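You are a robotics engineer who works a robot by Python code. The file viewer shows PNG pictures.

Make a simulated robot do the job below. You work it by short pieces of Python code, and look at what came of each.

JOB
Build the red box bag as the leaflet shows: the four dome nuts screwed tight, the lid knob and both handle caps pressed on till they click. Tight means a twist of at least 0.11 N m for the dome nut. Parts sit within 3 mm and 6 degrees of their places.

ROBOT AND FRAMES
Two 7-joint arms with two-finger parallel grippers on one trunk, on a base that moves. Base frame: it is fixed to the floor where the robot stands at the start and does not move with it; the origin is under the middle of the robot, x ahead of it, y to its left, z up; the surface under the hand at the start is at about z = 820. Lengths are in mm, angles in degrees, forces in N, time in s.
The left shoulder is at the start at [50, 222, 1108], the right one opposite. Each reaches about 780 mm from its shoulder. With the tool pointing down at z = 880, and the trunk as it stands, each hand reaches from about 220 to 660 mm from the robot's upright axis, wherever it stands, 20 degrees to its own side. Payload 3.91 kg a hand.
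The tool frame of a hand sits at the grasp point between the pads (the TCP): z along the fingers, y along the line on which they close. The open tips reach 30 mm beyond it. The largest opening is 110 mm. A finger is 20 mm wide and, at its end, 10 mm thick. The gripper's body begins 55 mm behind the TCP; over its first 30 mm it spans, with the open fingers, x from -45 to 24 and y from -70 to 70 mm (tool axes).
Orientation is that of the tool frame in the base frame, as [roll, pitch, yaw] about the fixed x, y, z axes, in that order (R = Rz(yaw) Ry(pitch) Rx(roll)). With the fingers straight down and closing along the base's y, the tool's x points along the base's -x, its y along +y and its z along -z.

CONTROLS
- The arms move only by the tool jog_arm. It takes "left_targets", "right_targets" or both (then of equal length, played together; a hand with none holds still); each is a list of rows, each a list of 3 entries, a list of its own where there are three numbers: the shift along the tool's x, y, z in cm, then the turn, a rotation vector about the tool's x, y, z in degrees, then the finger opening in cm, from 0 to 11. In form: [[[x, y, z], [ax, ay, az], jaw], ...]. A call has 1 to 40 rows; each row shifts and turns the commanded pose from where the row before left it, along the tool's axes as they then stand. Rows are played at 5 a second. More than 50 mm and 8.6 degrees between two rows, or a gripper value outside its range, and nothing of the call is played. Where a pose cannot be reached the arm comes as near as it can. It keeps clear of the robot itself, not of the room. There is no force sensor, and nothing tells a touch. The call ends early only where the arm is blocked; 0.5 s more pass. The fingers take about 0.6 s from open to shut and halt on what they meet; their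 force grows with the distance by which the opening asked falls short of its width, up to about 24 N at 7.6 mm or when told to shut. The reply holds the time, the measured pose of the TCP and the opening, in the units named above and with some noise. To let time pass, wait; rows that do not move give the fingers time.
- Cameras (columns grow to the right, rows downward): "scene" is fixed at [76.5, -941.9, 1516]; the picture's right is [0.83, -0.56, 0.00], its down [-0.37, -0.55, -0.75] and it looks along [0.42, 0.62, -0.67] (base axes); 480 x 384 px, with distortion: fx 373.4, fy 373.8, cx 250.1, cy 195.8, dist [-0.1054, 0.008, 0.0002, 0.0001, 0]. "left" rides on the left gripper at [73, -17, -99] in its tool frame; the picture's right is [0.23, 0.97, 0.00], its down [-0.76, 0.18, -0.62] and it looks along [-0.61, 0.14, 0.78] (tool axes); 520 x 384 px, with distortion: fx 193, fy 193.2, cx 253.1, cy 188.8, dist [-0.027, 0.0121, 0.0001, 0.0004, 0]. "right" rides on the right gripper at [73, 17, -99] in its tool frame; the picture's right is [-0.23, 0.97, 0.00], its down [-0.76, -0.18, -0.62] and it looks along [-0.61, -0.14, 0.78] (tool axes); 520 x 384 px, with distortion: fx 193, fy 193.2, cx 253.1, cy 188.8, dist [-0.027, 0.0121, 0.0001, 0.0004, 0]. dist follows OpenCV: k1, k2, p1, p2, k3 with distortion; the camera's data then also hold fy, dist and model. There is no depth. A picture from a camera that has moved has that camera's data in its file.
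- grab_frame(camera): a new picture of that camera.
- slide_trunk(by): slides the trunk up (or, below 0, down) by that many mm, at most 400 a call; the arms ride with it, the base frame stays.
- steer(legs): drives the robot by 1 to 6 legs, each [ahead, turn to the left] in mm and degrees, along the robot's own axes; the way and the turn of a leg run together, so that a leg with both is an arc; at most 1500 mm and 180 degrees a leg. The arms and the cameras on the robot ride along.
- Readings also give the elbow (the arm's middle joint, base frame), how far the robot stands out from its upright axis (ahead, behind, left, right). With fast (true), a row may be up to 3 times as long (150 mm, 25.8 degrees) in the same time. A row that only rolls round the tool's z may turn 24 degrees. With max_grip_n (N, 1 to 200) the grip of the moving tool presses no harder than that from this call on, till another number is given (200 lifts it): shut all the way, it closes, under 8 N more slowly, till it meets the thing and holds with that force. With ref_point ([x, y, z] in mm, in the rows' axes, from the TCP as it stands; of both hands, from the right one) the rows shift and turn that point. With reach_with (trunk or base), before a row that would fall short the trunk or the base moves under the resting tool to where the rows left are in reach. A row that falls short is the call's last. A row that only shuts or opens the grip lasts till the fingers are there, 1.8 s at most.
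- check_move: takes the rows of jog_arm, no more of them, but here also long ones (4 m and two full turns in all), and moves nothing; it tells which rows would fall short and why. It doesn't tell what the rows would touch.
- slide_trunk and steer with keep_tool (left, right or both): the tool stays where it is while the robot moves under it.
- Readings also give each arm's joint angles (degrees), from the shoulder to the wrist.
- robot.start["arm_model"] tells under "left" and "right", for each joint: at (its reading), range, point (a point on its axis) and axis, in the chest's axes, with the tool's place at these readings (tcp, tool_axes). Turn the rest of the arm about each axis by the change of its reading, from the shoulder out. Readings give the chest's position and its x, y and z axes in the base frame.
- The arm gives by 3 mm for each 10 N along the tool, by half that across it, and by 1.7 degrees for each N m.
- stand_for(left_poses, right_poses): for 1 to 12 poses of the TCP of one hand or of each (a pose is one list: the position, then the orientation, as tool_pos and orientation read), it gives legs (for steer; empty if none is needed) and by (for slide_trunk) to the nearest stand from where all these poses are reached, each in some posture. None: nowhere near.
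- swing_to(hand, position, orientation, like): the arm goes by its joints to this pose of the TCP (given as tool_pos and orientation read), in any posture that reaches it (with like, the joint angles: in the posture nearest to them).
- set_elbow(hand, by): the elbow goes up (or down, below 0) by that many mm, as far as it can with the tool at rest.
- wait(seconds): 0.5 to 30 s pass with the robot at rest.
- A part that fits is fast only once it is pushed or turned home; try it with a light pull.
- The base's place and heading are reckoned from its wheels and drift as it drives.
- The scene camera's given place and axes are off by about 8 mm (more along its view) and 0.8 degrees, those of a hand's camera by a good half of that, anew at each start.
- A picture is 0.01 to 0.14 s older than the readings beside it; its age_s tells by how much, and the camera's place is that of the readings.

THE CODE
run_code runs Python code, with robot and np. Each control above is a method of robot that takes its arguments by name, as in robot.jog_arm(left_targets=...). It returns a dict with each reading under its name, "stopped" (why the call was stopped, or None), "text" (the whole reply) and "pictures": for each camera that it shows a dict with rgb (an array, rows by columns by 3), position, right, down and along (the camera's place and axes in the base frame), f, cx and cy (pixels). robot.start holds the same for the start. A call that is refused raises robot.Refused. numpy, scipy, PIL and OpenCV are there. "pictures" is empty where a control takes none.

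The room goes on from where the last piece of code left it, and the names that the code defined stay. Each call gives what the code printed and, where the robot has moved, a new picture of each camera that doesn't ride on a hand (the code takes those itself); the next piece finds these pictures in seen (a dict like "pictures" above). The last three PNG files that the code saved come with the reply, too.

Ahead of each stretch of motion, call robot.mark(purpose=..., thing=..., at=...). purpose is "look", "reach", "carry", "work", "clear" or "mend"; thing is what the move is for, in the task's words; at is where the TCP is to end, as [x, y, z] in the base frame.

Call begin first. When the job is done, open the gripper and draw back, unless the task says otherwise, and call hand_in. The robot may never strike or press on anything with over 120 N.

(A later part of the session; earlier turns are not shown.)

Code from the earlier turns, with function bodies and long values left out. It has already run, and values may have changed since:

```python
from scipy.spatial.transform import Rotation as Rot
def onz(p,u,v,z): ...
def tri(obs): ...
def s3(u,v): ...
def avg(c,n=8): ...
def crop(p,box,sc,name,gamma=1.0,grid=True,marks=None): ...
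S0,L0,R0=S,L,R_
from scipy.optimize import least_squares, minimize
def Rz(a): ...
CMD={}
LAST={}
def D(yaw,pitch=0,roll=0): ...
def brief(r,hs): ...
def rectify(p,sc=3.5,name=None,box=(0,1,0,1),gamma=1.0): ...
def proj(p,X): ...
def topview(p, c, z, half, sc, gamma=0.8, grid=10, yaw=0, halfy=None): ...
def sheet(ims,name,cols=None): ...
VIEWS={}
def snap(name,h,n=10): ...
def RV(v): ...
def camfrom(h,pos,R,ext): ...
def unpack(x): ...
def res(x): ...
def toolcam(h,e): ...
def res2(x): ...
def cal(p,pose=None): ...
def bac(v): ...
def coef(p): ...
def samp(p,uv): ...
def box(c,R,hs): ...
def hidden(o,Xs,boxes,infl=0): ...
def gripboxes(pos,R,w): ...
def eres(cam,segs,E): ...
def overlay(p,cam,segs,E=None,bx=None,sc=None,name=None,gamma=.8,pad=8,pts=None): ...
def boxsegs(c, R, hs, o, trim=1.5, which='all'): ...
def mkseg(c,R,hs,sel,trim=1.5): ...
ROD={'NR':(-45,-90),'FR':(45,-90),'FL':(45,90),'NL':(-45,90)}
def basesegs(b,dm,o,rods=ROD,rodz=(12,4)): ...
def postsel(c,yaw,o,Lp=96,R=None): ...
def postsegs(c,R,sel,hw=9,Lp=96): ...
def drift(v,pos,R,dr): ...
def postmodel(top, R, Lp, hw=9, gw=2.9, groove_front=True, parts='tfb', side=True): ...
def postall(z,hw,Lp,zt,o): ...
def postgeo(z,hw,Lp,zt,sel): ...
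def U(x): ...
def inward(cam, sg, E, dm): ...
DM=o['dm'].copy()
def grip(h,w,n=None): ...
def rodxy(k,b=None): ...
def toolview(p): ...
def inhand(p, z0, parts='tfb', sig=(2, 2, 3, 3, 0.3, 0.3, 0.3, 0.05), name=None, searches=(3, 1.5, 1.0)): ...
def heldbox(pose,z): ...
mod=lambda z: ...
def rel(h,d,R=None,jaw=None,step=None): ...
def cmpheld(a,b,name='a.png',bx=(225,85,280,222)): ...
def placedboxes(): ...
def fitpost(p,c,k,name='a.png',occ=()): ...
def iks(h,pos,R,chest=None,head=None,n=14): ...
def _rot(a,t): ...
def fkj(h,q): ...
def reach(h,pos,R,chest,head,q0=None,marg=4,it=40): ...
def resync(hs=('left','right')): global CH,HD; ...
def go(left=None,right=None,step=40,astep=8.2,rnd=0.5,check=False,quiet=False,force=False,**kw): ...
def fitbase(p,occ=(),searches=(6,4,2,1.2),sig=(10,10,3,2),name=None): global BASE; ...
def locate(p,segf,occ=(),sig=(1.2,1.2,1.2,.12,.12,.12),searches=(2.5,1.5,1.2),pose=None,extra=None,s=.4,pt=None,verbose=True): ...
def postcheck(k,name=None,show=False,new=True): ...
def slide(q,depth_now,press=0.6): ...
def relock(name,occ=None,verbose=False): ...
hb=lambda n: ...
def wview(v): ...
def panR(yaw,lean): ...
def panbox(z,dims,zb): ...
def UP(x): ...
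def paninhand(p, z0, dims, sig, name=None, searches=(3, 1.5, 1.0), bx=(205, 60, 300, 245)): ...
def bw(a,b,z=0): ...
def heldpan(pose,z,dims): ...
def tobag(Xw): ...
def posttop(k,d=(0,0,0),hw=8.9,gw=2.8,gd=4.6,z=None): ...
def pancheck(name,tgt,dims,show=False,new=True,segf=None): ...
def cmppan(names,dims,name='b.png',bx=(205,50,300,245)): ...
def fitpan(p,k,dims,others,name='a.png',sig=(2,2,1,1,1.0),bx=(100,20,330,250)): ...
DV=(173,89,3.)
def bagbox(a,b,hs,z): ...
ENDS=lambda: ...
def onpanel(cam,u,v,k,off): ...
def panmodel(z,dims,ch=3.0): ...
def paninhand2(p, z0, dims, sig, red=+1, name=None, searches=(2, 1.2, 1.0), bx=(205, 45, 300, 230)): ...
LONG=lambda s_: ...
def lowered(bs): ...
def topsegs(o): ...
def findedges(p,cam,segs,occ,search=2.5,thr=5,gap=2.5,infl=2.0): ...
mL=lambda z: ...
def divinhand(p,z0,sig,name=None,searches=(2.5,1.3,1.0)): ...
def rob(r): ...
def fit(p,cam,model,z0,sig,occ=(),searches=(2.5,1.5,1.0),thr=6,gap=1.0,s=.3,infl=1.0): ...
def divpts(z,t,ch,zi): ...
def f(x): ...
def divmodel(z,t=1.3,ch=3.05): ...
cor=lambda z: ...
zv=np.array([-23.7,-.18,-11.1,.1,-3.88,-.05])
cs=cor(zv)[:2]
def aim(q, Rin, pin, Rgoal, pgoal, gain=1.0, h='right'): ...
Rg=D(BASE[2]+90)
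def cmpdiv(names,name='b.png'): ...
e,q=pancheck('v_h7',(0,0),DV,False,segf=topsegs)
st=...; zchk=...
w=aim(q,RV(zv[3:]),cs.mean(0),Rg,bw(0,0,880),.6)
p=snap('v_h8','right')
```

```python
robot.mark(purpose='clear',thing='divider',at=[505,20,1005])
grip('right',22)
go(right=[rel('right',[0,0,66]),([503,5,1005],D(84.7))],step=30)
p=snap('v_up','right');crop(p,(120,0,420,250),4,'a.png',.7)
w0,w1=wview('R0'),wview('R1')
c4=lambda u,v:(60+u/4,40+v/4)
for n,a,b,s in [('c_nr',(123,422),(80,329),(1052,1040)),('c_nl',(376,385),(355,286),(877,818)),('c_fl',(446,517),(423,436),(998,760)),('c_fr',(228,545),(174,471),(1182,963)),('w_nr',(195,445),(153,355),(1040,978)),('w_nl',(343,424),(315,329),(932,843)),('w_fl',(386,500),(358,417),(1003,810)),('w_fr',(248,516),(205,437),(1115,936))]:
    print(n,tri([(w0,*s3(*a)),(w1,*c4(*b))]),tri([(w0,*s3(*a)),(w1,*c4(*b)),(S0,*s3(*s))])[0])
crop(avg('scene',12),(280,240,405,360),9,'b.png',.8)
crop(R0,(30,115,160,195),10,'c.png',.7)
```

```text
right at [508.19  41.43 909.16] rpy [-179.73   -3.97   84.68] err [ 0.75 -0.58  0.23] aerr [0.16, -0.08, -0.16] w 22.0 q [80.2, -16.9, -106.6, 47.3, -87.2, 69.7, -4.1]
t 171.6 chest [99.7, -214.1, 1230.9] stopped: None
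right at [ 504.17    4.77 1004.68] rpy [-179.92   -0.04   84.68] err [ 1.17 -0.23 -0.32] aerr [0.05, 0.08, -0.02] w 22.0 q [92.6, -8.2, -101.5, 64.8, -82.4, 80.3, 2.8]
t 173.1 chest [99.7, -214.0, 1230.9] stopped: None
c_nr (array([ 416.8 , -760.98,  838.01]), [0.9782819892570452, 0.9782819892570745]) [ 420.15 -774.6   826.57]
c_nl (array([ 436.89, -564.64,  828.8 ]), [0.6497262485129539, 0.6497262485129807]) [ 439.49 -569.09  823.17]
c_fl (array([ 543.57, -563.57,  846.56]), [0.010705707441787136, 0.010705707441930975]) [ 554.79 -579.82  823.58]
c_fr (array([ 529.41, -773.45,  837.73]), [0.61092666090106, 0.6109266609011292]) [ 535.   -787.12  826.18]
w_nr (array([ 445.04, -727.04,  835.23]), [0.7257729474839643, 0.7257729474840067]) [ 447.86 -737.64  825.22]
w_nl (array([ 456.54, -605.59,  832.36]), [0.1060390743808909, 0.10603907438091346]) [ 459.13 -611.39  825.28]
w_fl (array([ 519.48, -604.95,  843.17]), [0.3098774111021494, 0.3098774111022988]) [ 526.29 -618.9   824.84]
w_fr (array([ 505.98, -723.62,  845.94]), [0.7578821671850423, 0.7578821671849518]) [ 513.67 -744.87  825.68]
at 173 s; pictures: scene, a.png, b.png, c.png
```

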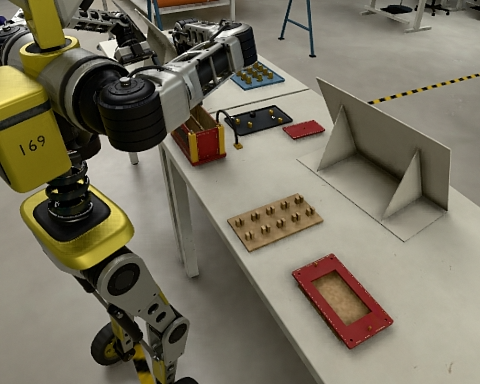

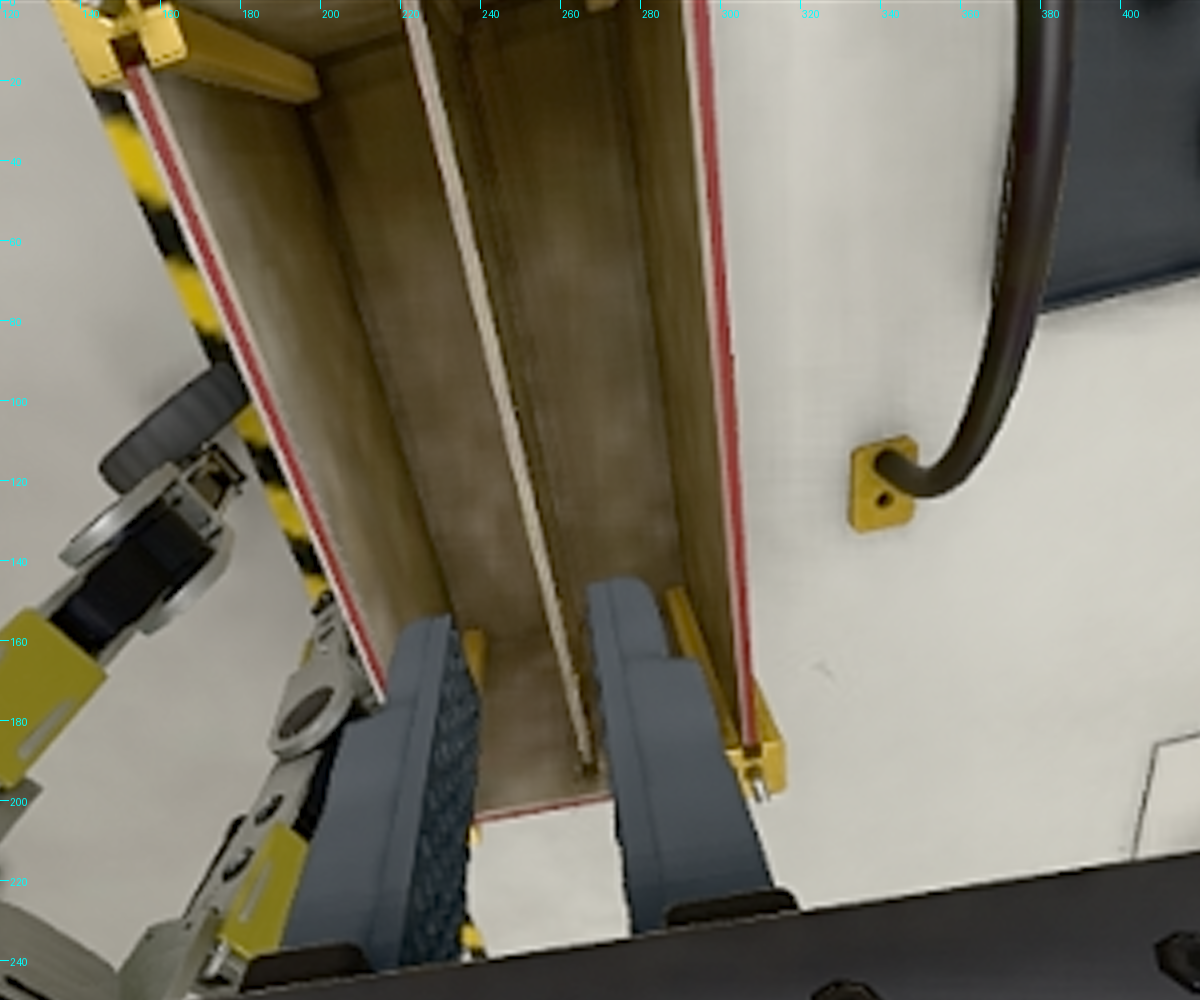

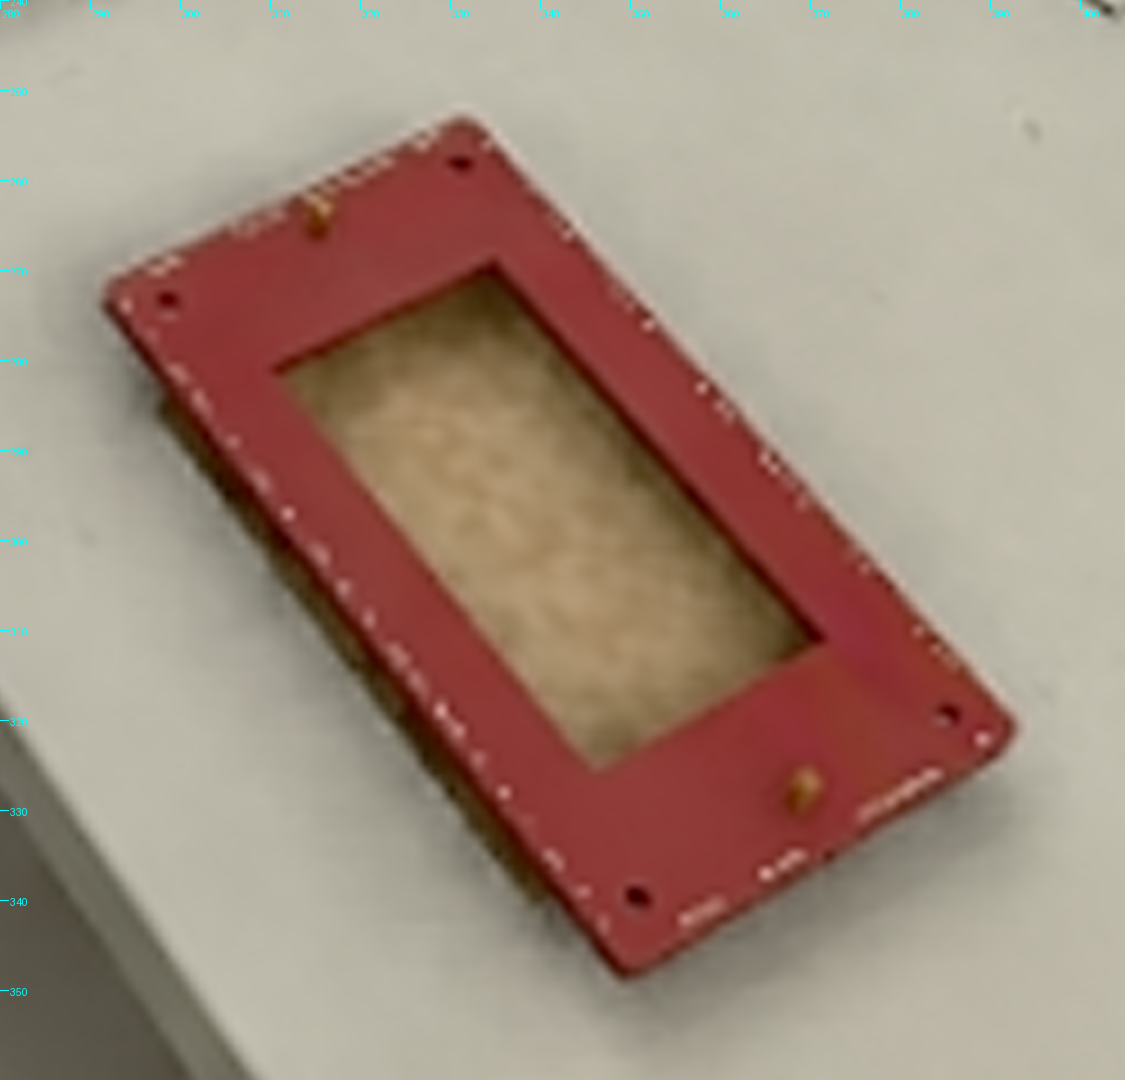

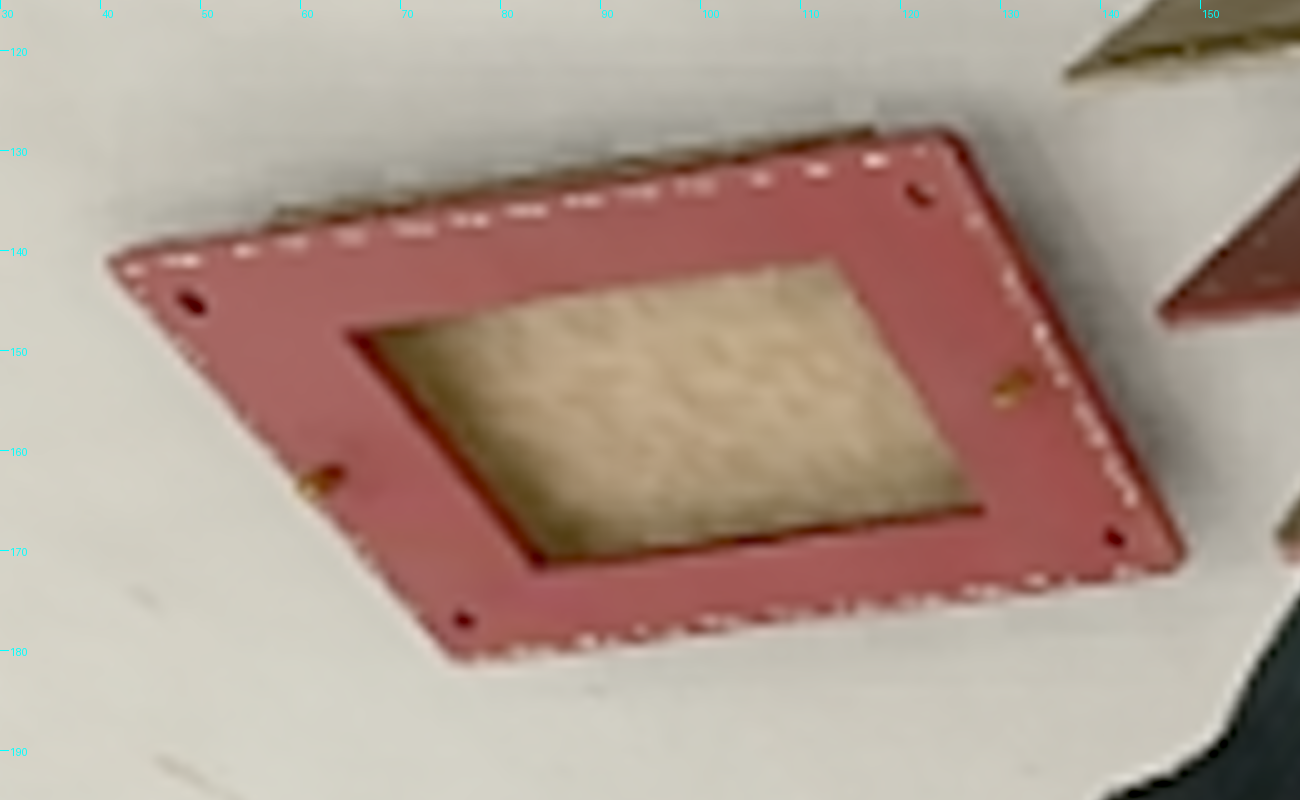

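```python
import inspect
print(list(VIEWS.keys()))
p=robot.grab_frame(camera='scene')['pictures']['scene']
from PIL import Image
Image.fromarray(p['rgb']).resize((1440,1152),Image.LANCZOS).save('scene_now.png')
```

```text
['r4', 'r5', 'l5', 'r6', 'l6', 'R0', 'R1', 'R2', 'L0', 'L1', 'L2', 'c_open', 'c_shut', 'c_hov', 'c_hovL', 'c_h2', 'c_h3', 'c_h4', 'c_h5', 'c_h6', 'c_h7', 'c_h8', 'a_h', 'a_open', 'a_shut', 'a_h1', 'a_h2', 'a_h3', 'a_h4', 'a_h5', 'a_h6', 'a_h7', 'b_h', 'b_open', 'b_shut', 'b_h1', 'b_h2', 'b_h3', 'b_h4', 'd_h', 'd_open', 'd_shut', 'd_h1', 'd_h2', 'd_h3', 'd_h4', 'e2_h', 'e2_open', 'e2_shut', 'e2_h1', 'e2_h2', 'e2_h3', 'e2_h4', 'e2_L', 'e1_h', 'e1_open', 'e1_shut', 'e1_h1', 'e1_h2', 'e1_h3', 'e1_h4', 'f_h', 'f_open', 'f_shut', 'f_h1', 'f_h2', 'f_h3', 'f_h4', 'bk0', 'k_h', 'k_open', 'k_shut', 'k_h1', 'k_h2', 'k_h3', 'k_h4', 'k_up', 'v_h', 'v_open', 'v_shut', 'v_h1', 'v_h2', 'v_h3', 'v_h4', 'v_h5', 'v_h6', 'v_h7', 'v_h8', 'v_up']
at 173 s; pictures: scene_now.png
```

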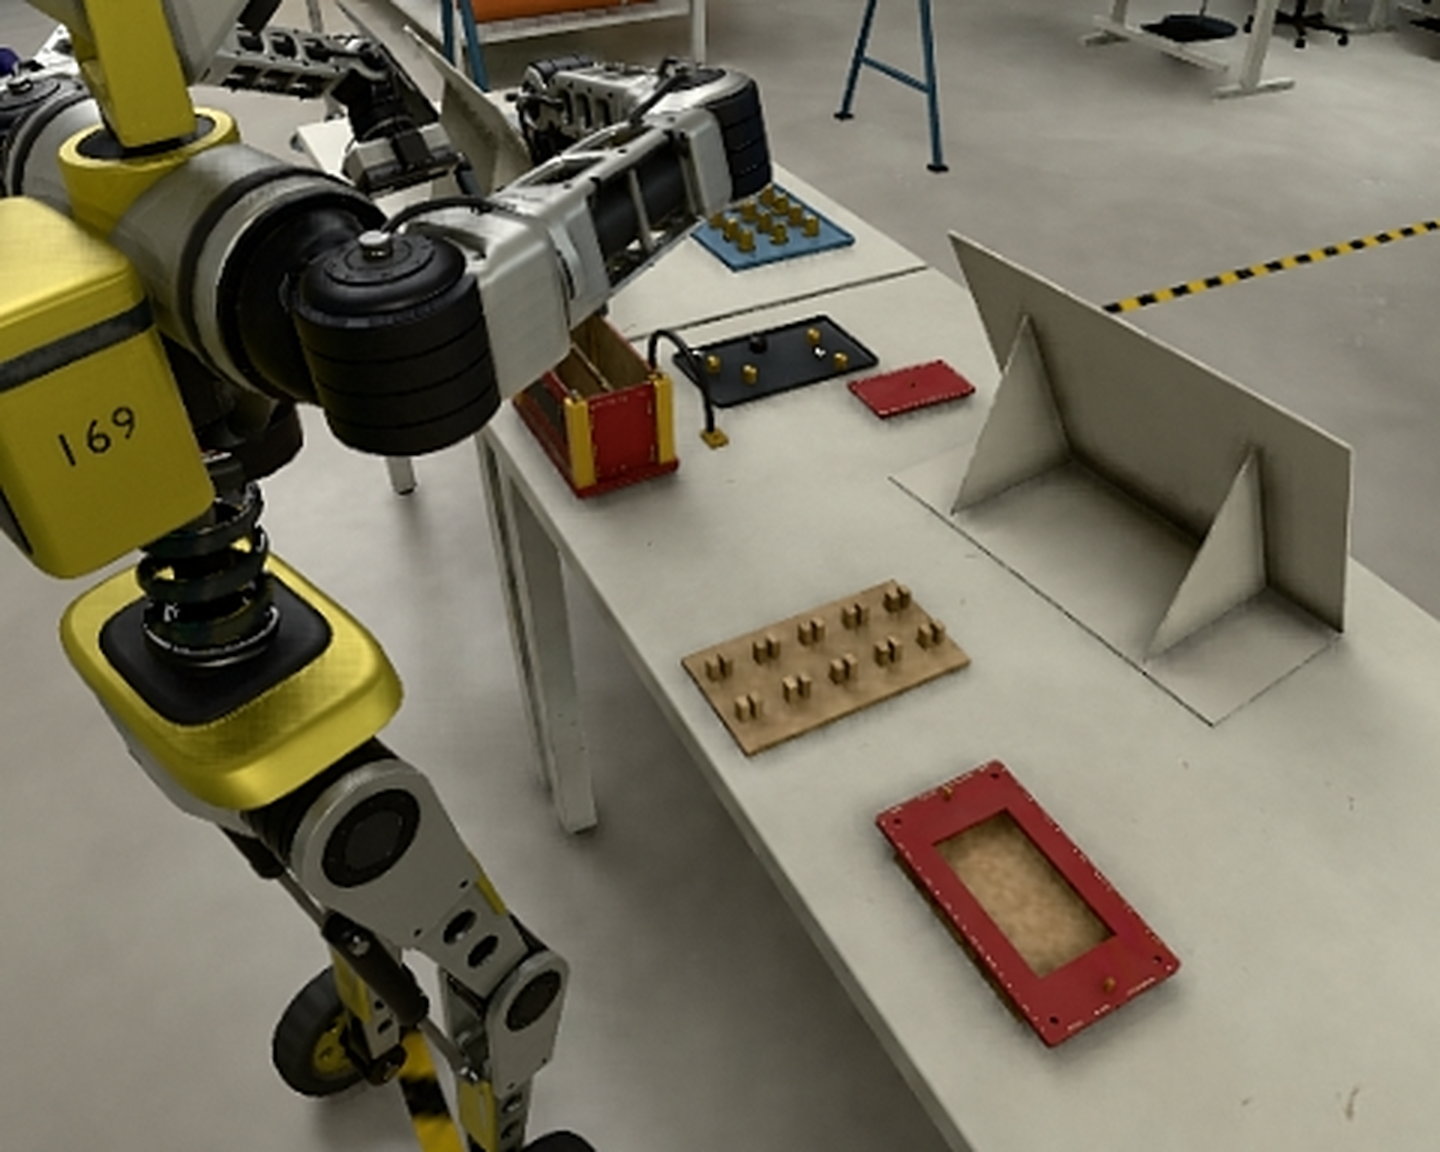

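```python
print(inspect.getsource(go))
S=avg('scene',16)
crop(S,(280,240,410,360),10,'a.png',gamma=.7)
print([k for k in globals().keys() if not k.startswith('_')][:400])
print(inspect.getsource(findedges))
```

```text
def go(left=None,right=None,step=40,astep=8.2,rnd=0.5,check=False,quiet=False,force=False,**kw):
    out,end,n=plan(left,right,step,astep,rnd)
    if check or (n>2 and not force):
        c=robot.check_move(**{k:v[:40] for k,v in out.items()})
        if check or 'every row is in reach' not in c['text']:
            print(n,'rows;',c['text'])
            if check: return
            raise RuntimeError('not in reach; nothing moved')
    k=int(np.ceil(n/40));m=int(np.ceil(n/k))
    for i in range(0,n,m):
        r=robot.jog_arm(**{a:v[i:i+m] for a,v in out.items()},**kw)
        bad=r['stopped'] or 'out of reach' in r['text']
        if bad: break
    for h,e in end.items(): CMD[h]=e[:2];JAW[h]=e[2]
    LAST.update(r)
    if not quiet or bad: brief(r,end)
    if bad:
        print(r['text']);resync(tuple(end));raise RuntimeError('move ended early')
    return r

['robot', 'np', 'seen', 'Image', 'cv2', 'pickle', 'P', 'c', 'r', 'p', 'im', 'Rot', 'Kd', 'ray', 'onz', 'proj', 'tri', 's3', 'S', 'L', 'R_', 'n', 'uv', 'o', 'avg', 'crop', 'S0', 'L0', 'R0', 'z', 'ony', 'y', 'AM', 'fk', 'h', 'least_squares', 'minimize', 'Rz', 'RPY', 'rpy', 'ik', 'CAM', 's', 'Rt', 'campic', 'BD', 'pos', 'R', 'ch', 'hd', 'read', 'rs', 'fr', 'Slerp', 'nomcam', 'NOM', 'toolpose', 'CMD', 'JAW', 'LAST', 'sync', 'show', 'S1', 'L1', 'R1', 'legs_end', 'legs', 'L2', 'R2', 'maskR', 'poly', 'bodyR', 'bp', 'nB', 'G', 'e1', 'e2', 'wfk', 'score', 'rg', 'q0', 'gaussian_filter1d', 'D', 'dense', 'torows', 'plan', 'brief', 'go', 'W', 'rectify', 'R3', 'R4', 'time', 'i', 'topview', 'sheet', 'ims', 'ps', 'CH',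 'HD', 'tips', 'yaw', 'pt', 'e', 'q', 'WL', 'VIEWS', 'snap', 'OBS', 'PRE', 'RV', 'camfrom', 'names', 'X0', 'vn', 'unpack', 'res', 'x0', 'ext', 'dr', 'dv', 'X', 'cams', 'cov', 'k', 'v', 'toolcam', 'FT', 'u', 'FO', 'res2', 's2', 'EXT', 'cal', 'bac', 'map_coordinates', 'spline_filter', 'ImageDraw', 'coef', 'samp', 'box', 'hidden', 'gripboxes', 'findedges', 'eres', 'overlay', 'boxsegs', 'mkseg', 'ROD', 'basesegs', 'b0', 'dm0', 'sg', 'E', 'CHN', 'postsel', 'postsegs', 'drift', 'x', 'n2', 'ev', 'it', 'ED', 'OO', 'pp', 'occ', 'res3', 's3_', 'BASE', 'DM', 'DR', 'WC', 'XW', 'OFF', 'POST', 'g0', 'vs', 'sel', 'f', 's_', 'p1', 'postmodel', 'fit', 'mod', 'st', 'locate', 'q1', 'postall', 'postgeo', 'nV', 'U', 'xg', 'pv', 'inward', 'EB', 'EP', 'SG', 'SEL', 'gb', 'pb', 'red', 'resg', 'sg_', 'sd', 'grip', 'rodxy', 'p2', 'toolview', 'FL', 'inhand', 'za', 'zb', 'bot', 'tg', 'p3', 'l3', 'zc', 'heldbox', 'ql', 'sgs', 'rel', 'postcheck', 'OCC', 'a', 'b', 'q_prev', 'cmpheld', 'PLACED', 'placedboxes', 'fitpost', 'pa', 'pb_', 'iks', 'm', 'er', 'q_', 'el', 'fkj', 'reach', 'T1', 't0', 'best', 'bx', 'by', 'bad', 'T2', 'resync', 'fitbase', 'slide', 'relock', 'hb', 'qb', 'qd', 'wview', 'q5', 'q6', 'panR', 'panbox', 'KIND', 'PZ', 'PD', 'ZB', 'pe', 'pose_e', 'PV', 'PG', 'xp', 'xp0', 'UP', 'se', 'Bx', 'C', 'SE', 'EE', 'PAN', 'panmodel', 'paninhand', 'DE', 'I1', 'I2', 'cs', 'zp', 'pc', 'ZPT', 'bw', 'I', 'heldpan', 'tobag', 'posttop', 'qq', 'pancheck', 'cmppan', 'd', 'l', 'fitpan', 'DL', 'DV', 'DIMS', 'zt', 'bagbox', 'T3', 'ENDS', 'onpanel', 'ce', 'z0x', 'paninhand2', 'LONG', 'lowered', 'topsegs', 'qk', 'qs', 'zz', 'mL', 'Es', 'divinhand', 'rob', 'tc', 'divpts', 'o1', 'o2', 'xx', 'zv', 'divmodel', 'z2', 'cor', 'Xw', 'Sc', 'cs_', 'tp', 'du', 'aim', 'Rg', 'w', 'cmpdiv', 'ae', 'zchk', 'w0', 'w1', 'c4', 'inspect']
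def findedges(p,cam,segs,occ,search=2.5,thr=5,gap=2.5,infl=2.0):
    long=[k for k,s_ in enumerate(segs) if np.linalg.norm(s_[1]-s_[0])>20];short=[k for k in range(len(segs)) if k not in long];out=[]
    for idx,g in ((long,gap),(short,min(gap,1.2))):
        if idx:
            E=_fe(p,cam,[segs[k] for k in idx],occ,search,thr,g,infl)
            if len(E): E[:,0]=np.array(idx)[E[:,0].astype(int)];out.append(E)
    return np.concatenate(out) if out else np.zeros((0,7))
at 173 s; pictures: a.png
```

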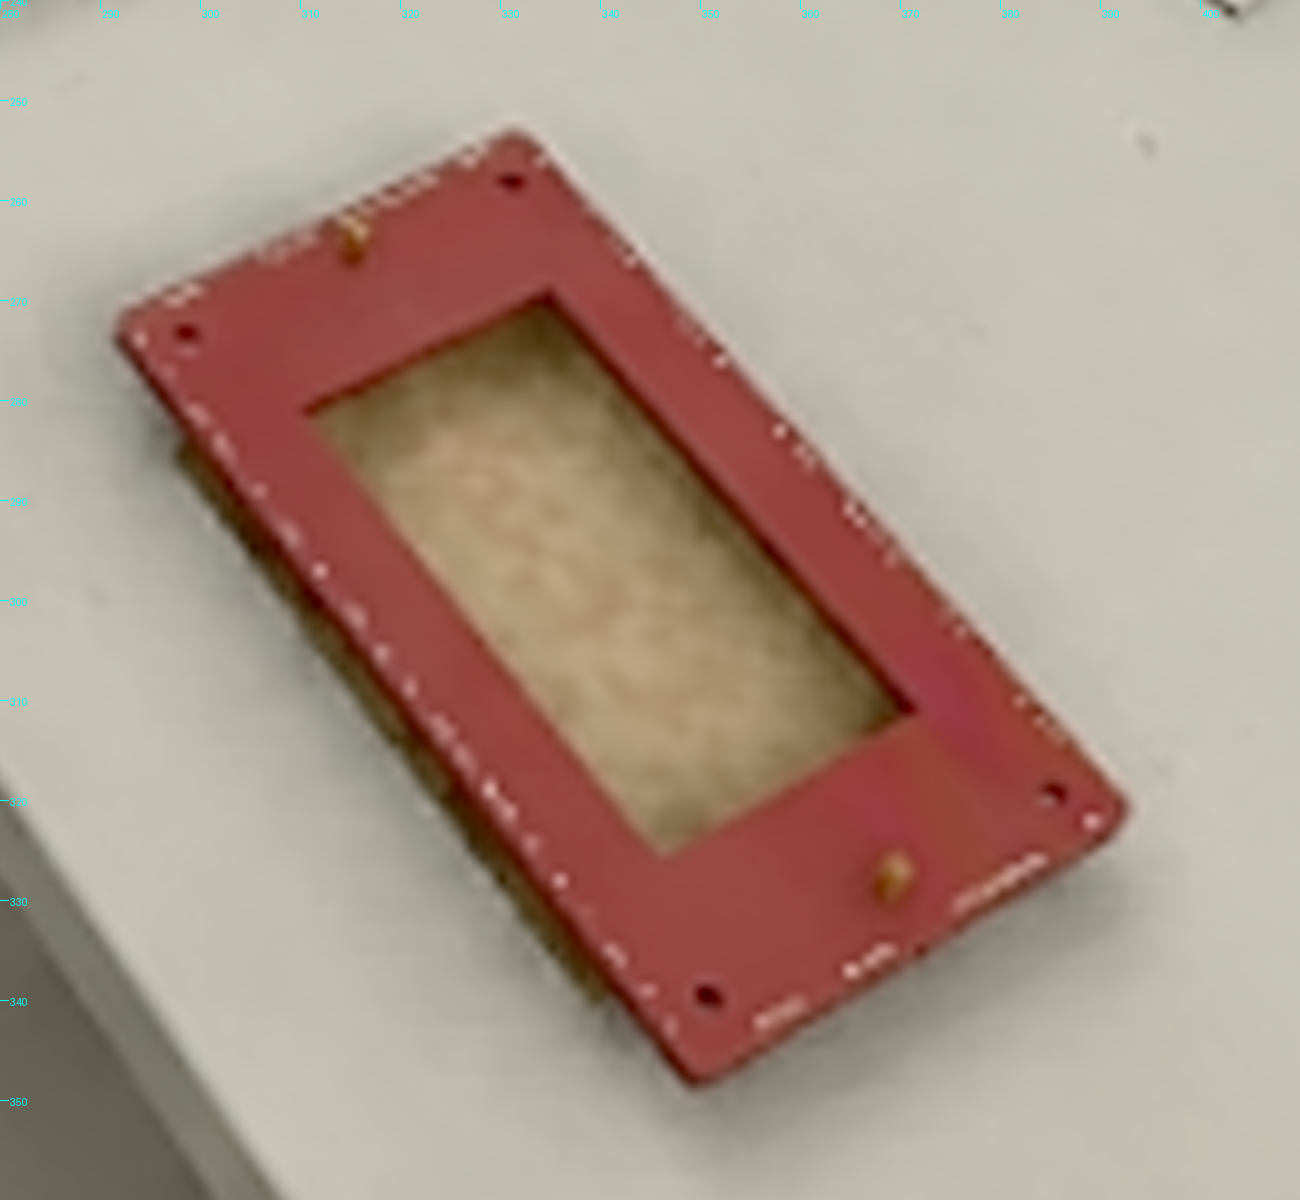

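```python
tg=np.array([530,-655,925.])
go(right=[((508,-120,1005),None,30),((525,-520,975),None,46),(tg,D(85),46)],check=True)
robot.mark(purpose='reach',thing='top frame',at=[530,-655,862])
go(right=[((508,-120,1005),None,30),((525,-520,975),None,46),(tg,D(85),46)])
p=snap('t_h','right')
crop(p,(0,0,520,384),2.6,'a.png',gamma=.8)
```

```text
19 rows; every row is in reach
right at [ 530.92 -654.21  924.4 ] rpy [179.84  -0.04  84.78] err [ 0.92  0.79 -0.6 ] aerr [0.03, -0.17, -0.22] w 45.4 q [96.7, 98.1, -117.1, 97.4, -93.7, 69.6, -69.2]
t 177.4 chest [99.0, -215.8, 1227.7] stopped: None
at 177 s; pictures: scene, a.png
```

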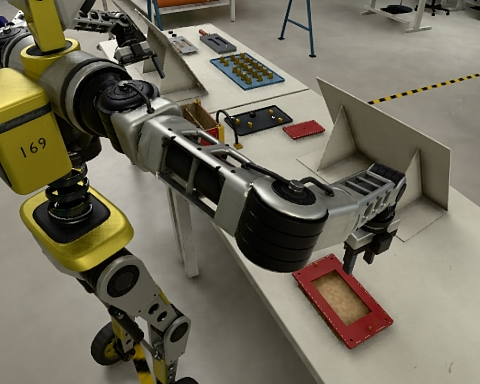

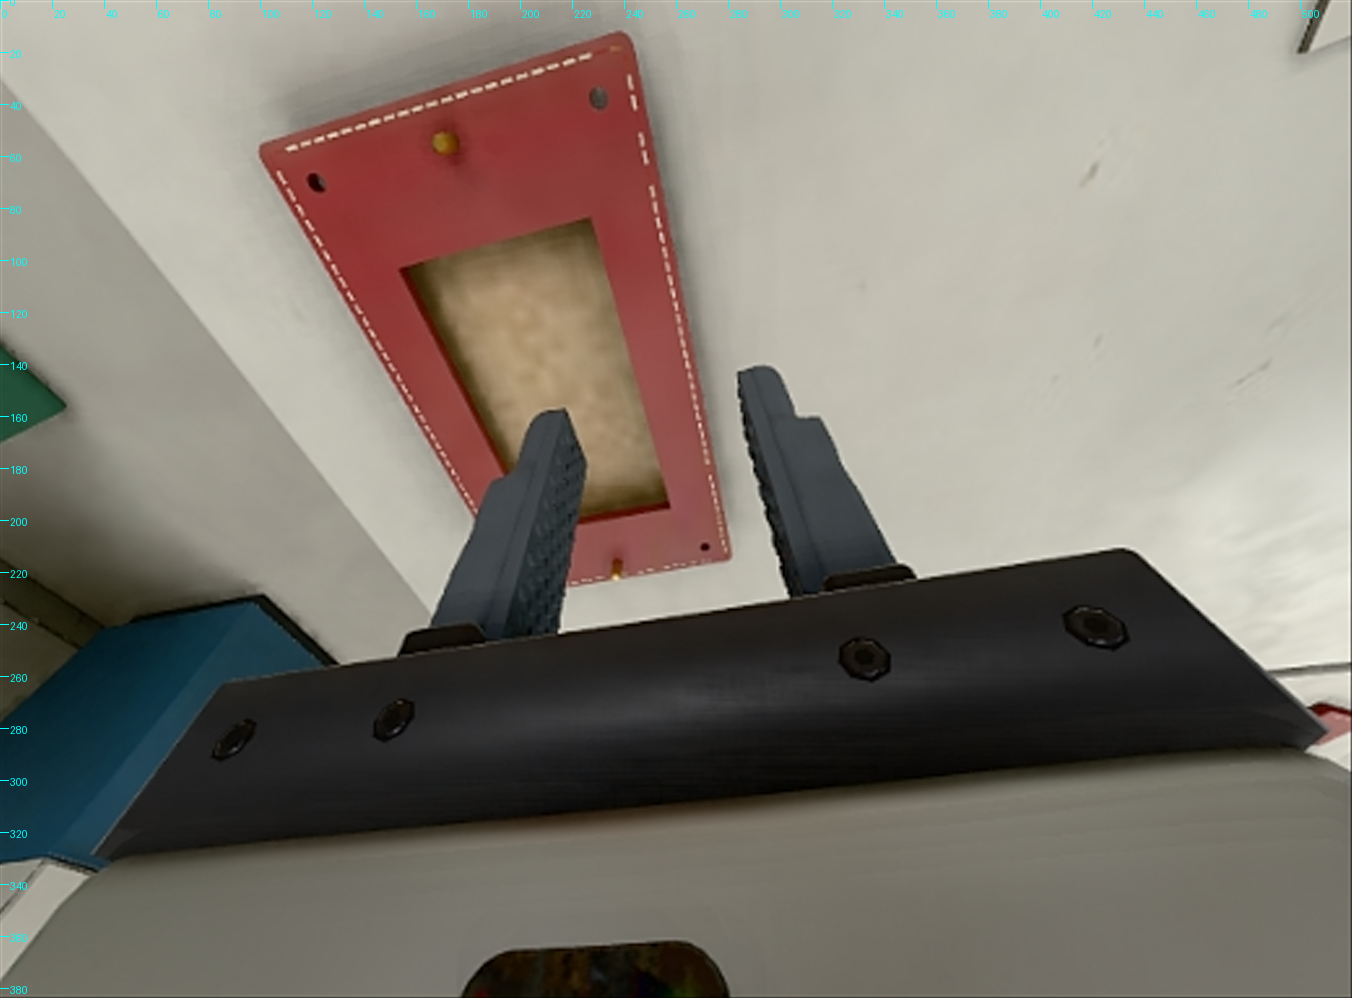

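```python
p=VIEWS['t_h'];pc=cal(p,p['meas'])
crop(p,(90,5,270,125),7.5,'a.png',gamma=.8)
crop(p,(170,150,300,240),10,'b.png',gamma=.8)
for z in (835,840,845,850):
    H=np.array([onz(pc,u,v,z) for u,v in [(121.7,70.2),(230,37.8),(271,210.4)]])
    print(z,H.round(1).tolist(),np.linalg.norm(H[0]-H[1]).round(1),np.linalg.norm(H[2]-H[1]).round(1))
print(DM)
```

```text
835 [[447.0, -573.5, 835.0], [537.4, -581.7, 835.0], [521.0, -762.5, 835.0]] 90.8 181.5
840 [[449.9, -573.9, 840.0], [537.8, -581.9, 840.0], [521.8, -757.7, 840.0]] 88.3 176.5
845 [[452.8, -574.3, 845.0], [538.2, -582.1, 845.0], [522.7, -752.8, 845.0]] 85.8 171.4
850 [[455.7, -574.7, 850.0], [538.6, -582.3, 850.0], [523.5, -748.0, 850.0]] 83.2 166.4
[ 57.3  102.1    2.9  824.16 830.93 834.67 940.21]
at 177 s; pictures: a.png, b.png
```

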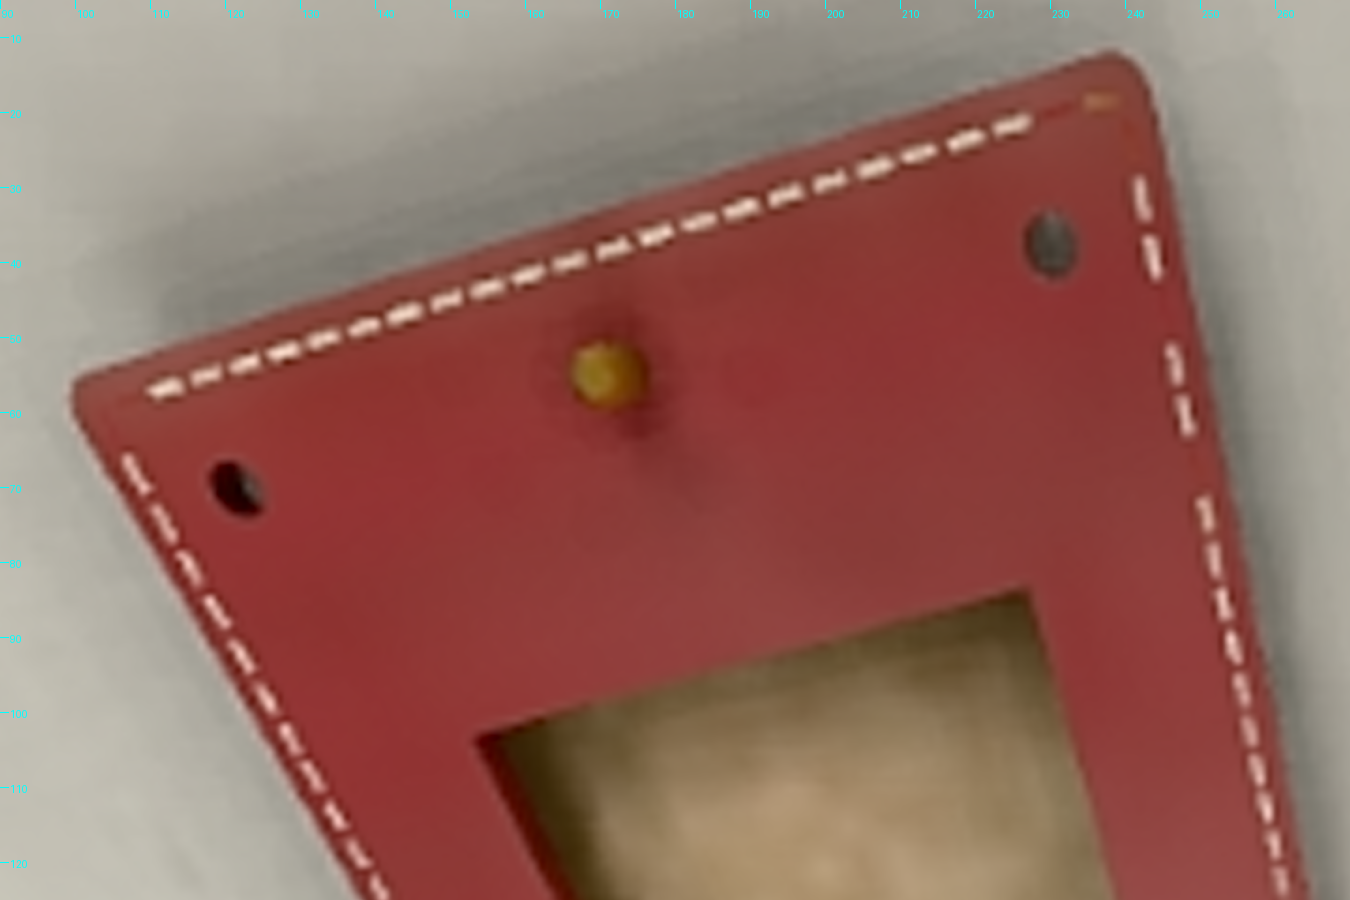

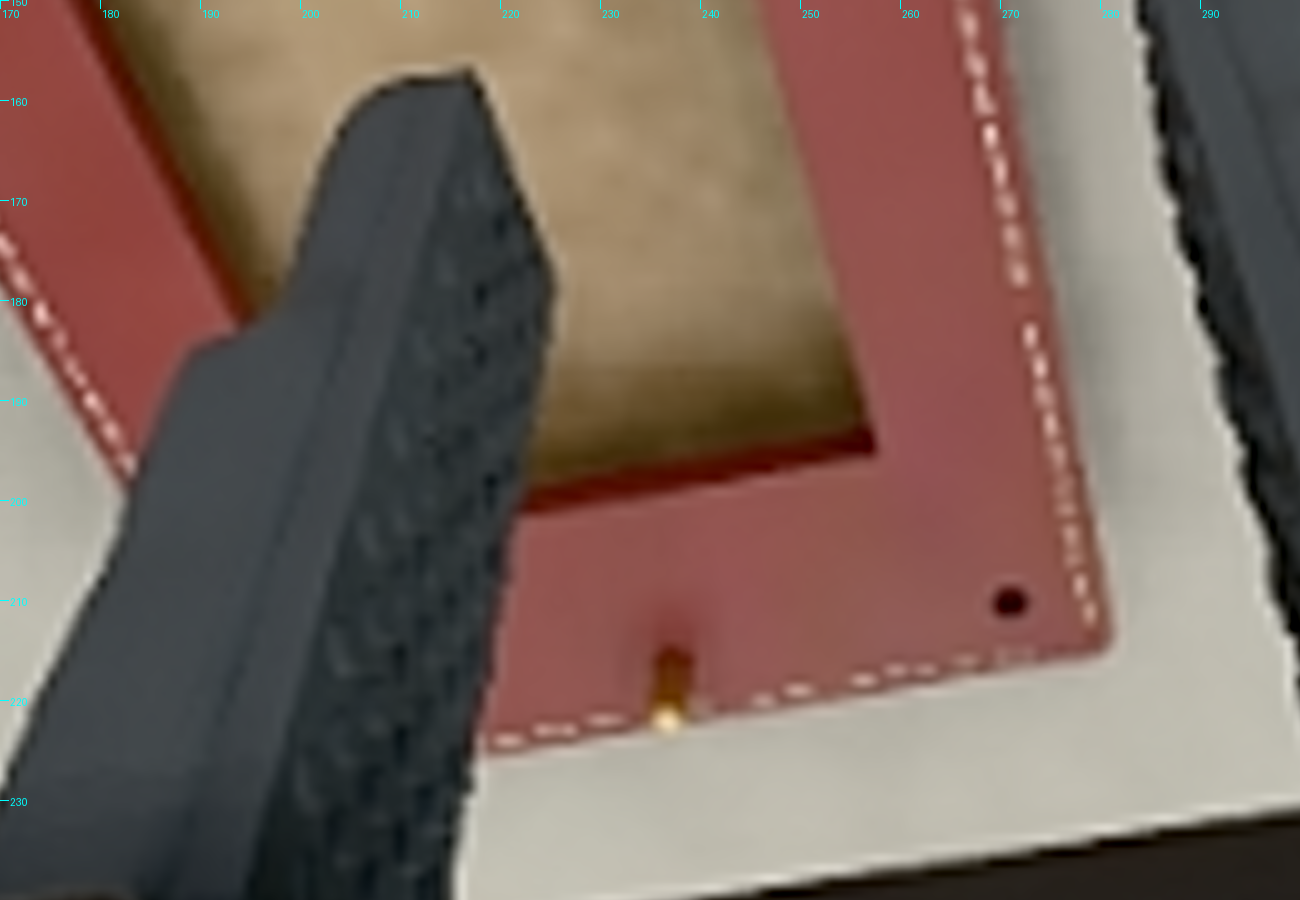

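```python
def circ(c,R,r,n=10,kind='r',a0=0,a1=360):
    a=np.radians(np.linspace(a0,a1,n+1));k=r*2/(1+np.cos((a[1]-a[0])/2))
    P_=c+np.c_[k*np.cos(a),k*np.sin(a),0*a]@R.T
    return [(P_[i],P_[i+1],kind) for i in range(n)]
def frameseg(c,R,dm,o,holes=True):
    hx,hy,wx,wy,th,hr=dm;l=(o-c)@R;S_=[]
    for ax,h,g,w,wg in ((0,hx,hy,wx,wy),(1,hy,hx,wy,wx)):
        for s_ in (-1,1):
            def sg(d,z,gg,kind):
                a=np.array([0,0,z],float);b_=a.copy();a[ax]=b_[ax]=s_*d;a[1-ax]=-gg;b_[1-ax]=gg;S_.append((c+R@a,c+R@b_,kind))
            sg(h,-th if s_*l[ax]>h else 0,g-6,'r')
            sg(w,-th if s_*l[ax]<w else 0,wg-4,'r')
            if s_*l[ax]<w-25: sg(w,0,wg-4,'e')
    if holes:
        for k in ROD: S_+=circ(c+R@[*ROD[k],0],R,hr,8,'e')
    return S_
o=pc['position']
fm=lambda z:frameseg(z[:3],RV([z[3],z[4],0])@Rz(z[5]),z[6:],o)
z0=[484.5,-667,836.5,0,0,-5.2,57,102,32,60,5,2.7]
occ=gripboxes(*p['meas'],p['w'])
z,E,st=fit(p,pc,fm,z0,[5,5,5,.3,.3,2,2,2,3,3,2,1],occ,searches=(3,1.5,1.0))
print(z.round(2),st);FZ=z.copy()
overlay(p,pc,fm(z),E,(90,5,290,230),5,'a.png')
# holder in the scene camera
Hs=np.array([[298.5,273.2],[331.2,258.0],[385.5,319.2],[350.8,339.5]])
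Rf=Rz(z[5]);HW=np.array([z[:3]+Rf@[a,b,0] for a,b in [(-45,90),(45,90),(45,-90),(-45,-90)]])
def scam(d):
    q=dict(S);q['position']=np.array(S['position'])+d[:3]
    for k in ('right','down','along'): q[k]=RV(d[3:])@np.array(S[k])
    return q
s_=least_squares(lambda d:np.r_[(proj(scam(d),HW)-Hs).ravel()/.2,d/[8,8,8,.8,.8,.8]],np.zeros(6));print(s_.x,s_.fun[:8]*.2);SC=scam(s_.x)
for uv in [(297.5,285.7),(339.8,340.3)]:
    print([((onz(SC,*uv,zz)-z[:3])@Rf).round(1) for zz in (819,821)])
```

```text
[ 484.58 -667.29  836.35    0.      0.33   -5.18   57.64  102.41   33.97   61.84    5.69    2.6 ] (920, 0.09)
[  1.76  11.52 -14.44   0.32  -0.58   0.39] [ 0.13  0.08  0.04 -0.01 -0.06 -0.2  -0.1   0.14]
[array([-57.2,  73.2, -17.3]), array([-58.1,  72.1, -15.3])]
[array([-55.9, -75. , -17.3]), array([-56.8, -75.7, -15.3])]
at 177 s; pictures: a.png
```

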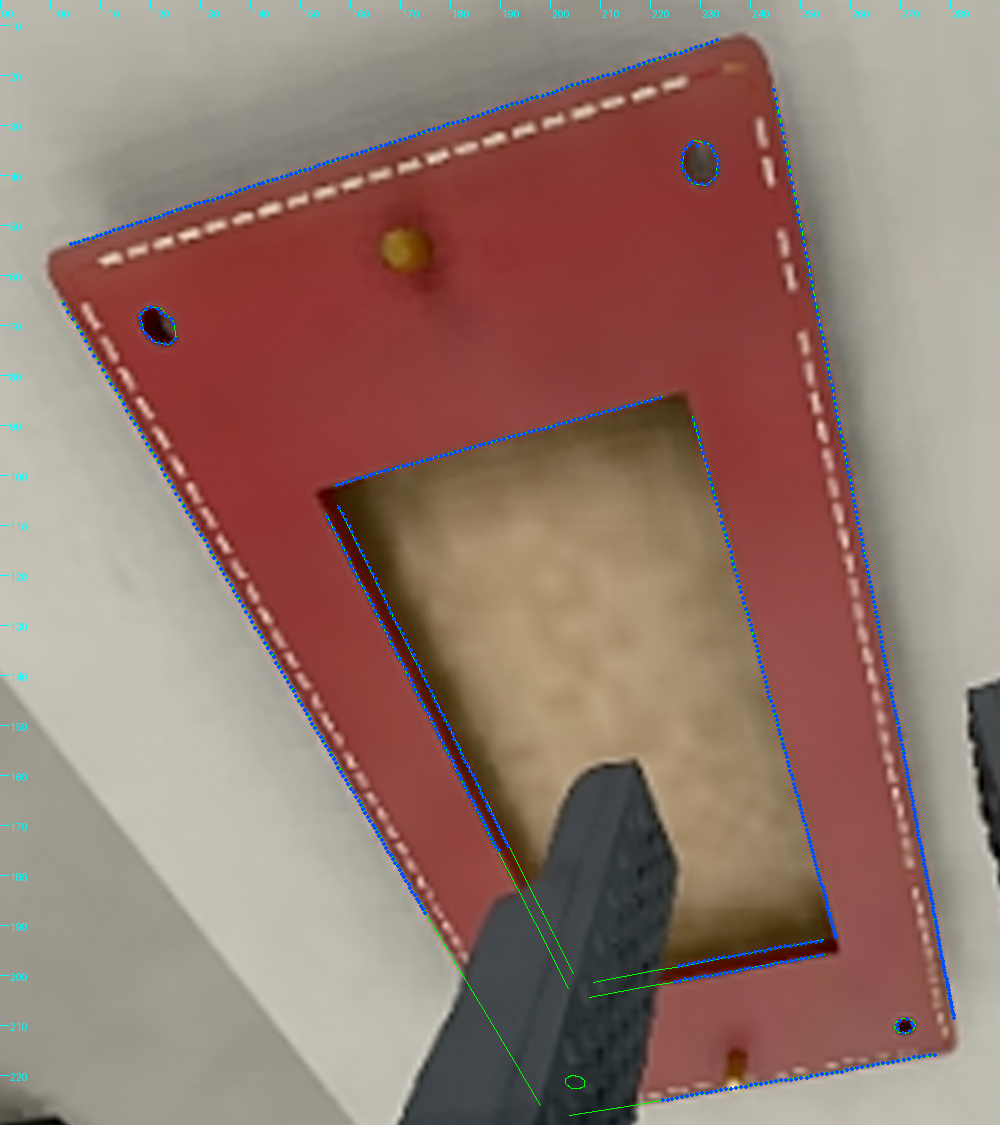

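```python
off=p['cmd'][0]-p['meas'][0];print(off,p['read'][0]-p['meas'][0])
g=FZ[:3]+Rz(FZ[5])@[45.7,20,0]
go(right=[((g[0],g[1],876),D(90+FZ[5]),40)],step=25,rnd=0)
p2=snap('t_h1','right');pc2=cal(p2,p2['meas'])
o=pc2['position']
z2,E,st=fit(p2,pc2,fm,FZ,[3,3,3,.3,.3,1,.3,.3,.3,.3,1,.3],gripboxes(*p2['meas'],p2['w']),searches=(3,1.5,1.0))
print(z2.round(2),st, p2['meas'][0],p2['read'][0],p2['cmd'][0])
overlay(p2,pc2,fm(z2),E,(20,0,330,270),3.8,'a.png')
from scipy.ndimage import gaussian_filter
def plane(p,cam,zz,dz,xr=(-22,22),yr=(-10,48)):
    xs,ys=np.meshgrid(np.arange(*xr,.5),np.arange(*yr,.5));R=RV([zz[3],zz[4],0])@Rz(zz[5])
    X=zz[:3]+np.c_[xs.ravel(),ys.ravel(),np.full(xs.size,dz)]@R.T
    I=samp(p,proj(cam,X)).mean(1).reshape(xs.shape);return gaussian_filter(I,1.5)-gaussian_filter(I,6)
for dz in range(-3,-19,-1):
    a=plane(p,pc,FZ,dz,(-22,15),(15,48))[8:-8,8:-8];b=plane(p2,pc2,z2,dz,(-22,15),(15,48))[8:-8,8:-8];print(dz,np.corrcoef(a.ravel(),b.ravel())[0,1].round(3),end='; ')
```

```text
[-0.92 -0.79  0.6 ] [-1.32 -1.09 -0.5 ]
right at [ 530.83 -651.85  876.48] rpy [179.81   0.03  84.85] err [-1.07 -0.35  0.48] aerr [-0.04, -0.18, 0.03] w 40.2 q [91.2, 92.8, -122.5, 93.3, -92.1, 58.6, -68.2]
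t 178.4 chest [98.9, -215.8, 1227.7] stopped: None
[ 483.79 -668.4   836.72   -0.02    0.21   -5.13   57.48  102.46   33.92   61.97    5.93    2.63] (896, 0.01) [ 530.83 -651.85  876.48] [ 529.8 -652.9  877.3] [ 531.9 -651.5  876. ]
-3 0.273; -4 0.296; -5 0.314; -6 0.329; -7 0.344; -8 0.361; -9 0.382; -10 0.409; -11 0.445; -12 0.49; -13 0.542; -14 0.591; -15 0.63; -16 0.665; -17 0.704; -18 0.743;
at 178 s; pictures: scene, a.png
```

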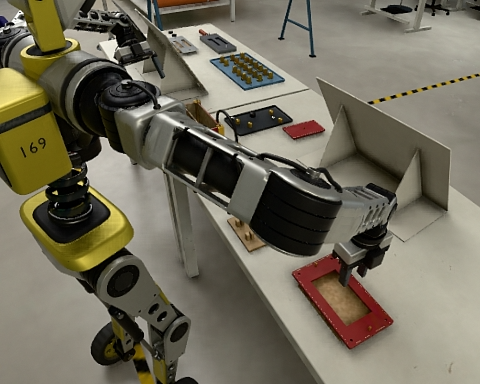

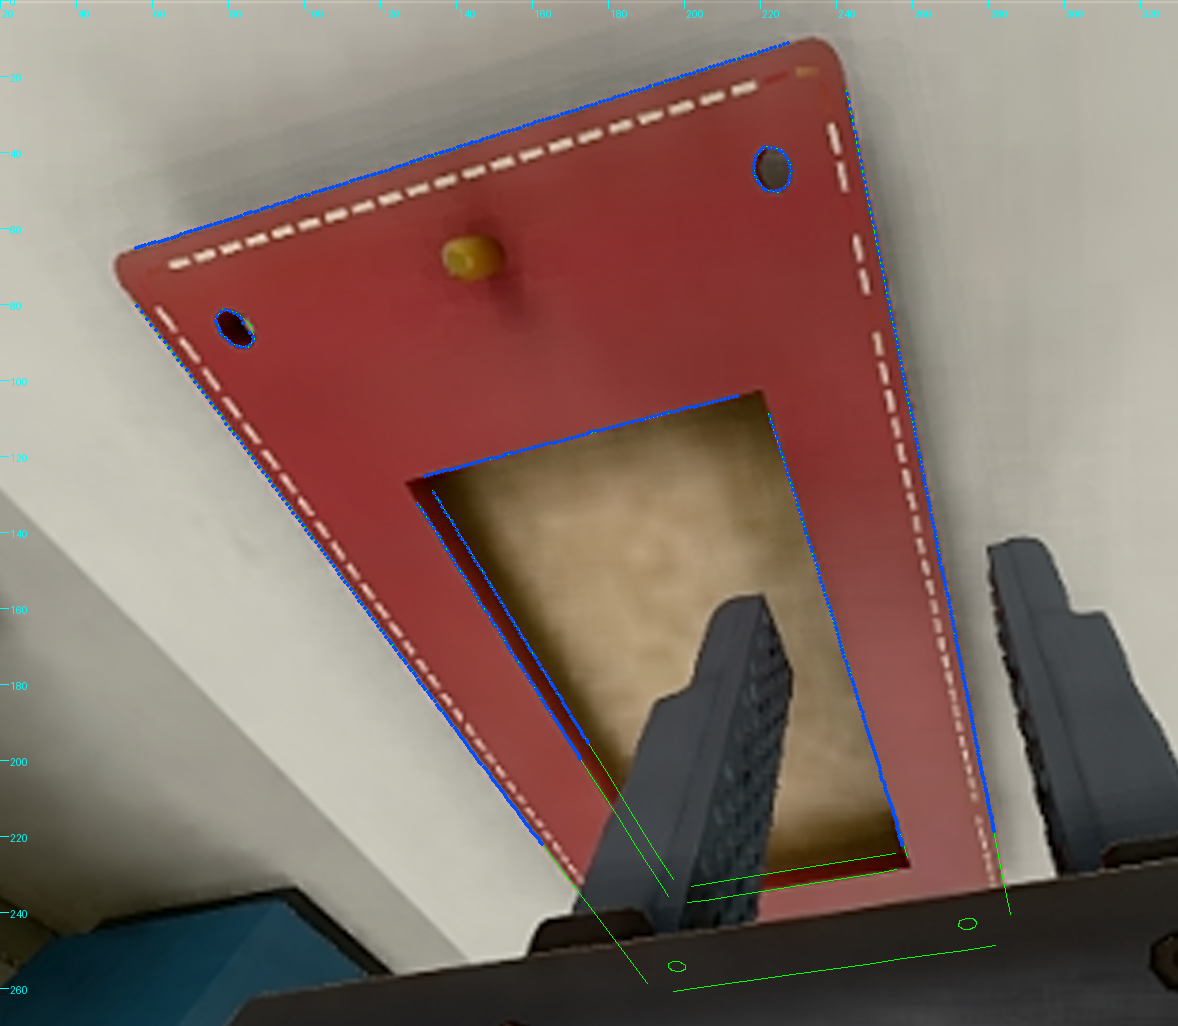

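```python
def planeim(p,cam,zz,dz,xr,yr):
    xs,ys=np.meshgrid(np.arange(*xr,.5),np.arange(*yr,.5));R=RV([zz[3],zz[4],0])@Rz(zz[5])
    X=zz[:3]+np.c_[xs.ravel(),ys.ravel(),np.full(xs.size,dz)]@R.T
    return samp(p,proj(cam,X)).mean(1).reshape(xs.shape)
hp=lambda I:gaussian_filter(I,1.5)-gaussian_filter(I,5)
for dz in range(0,-19,-1):
    a=hp(planeim(p,pc,FZ,dz,(-22,18),(24,50)))[8:-8,8:-8];b=hp(planeim(p2,pc2,z2,dz,(-22,18),(24,50)))[8:-8,8:-8];print(dz,np.corrcoef(a.ravel(),b.ravel())[0,1].round(3),end='; ')
a=planeim(p,pc,FZ,-6,(-40,40),(0,70));b=planeim(p2,pc2,z2,-6,(-40,40),(0,70))
im=np.hstack([np.clip(128+hp(a)*25,0,255),np.clip(128+hp(b)*25,0,255)]).astype(np.uint8)
Image.fromarray(im).resize((1280,560),Image.BICUBIC).save('a.png')
```

```text
0 0.443; -1 0.504; -2 0.562; -3 0.616; -4 0.667; -5 0.719; -6 0.769; -7 0.813; -8 0.847; -9 0.872; -10 0.89; -11 0.902; -12 0.909; -13 0.911; -14 0.909; -15 0.902; -16 0.89; -17 0.873; -18 0.85;
at 178 s; pictures: a.png
```

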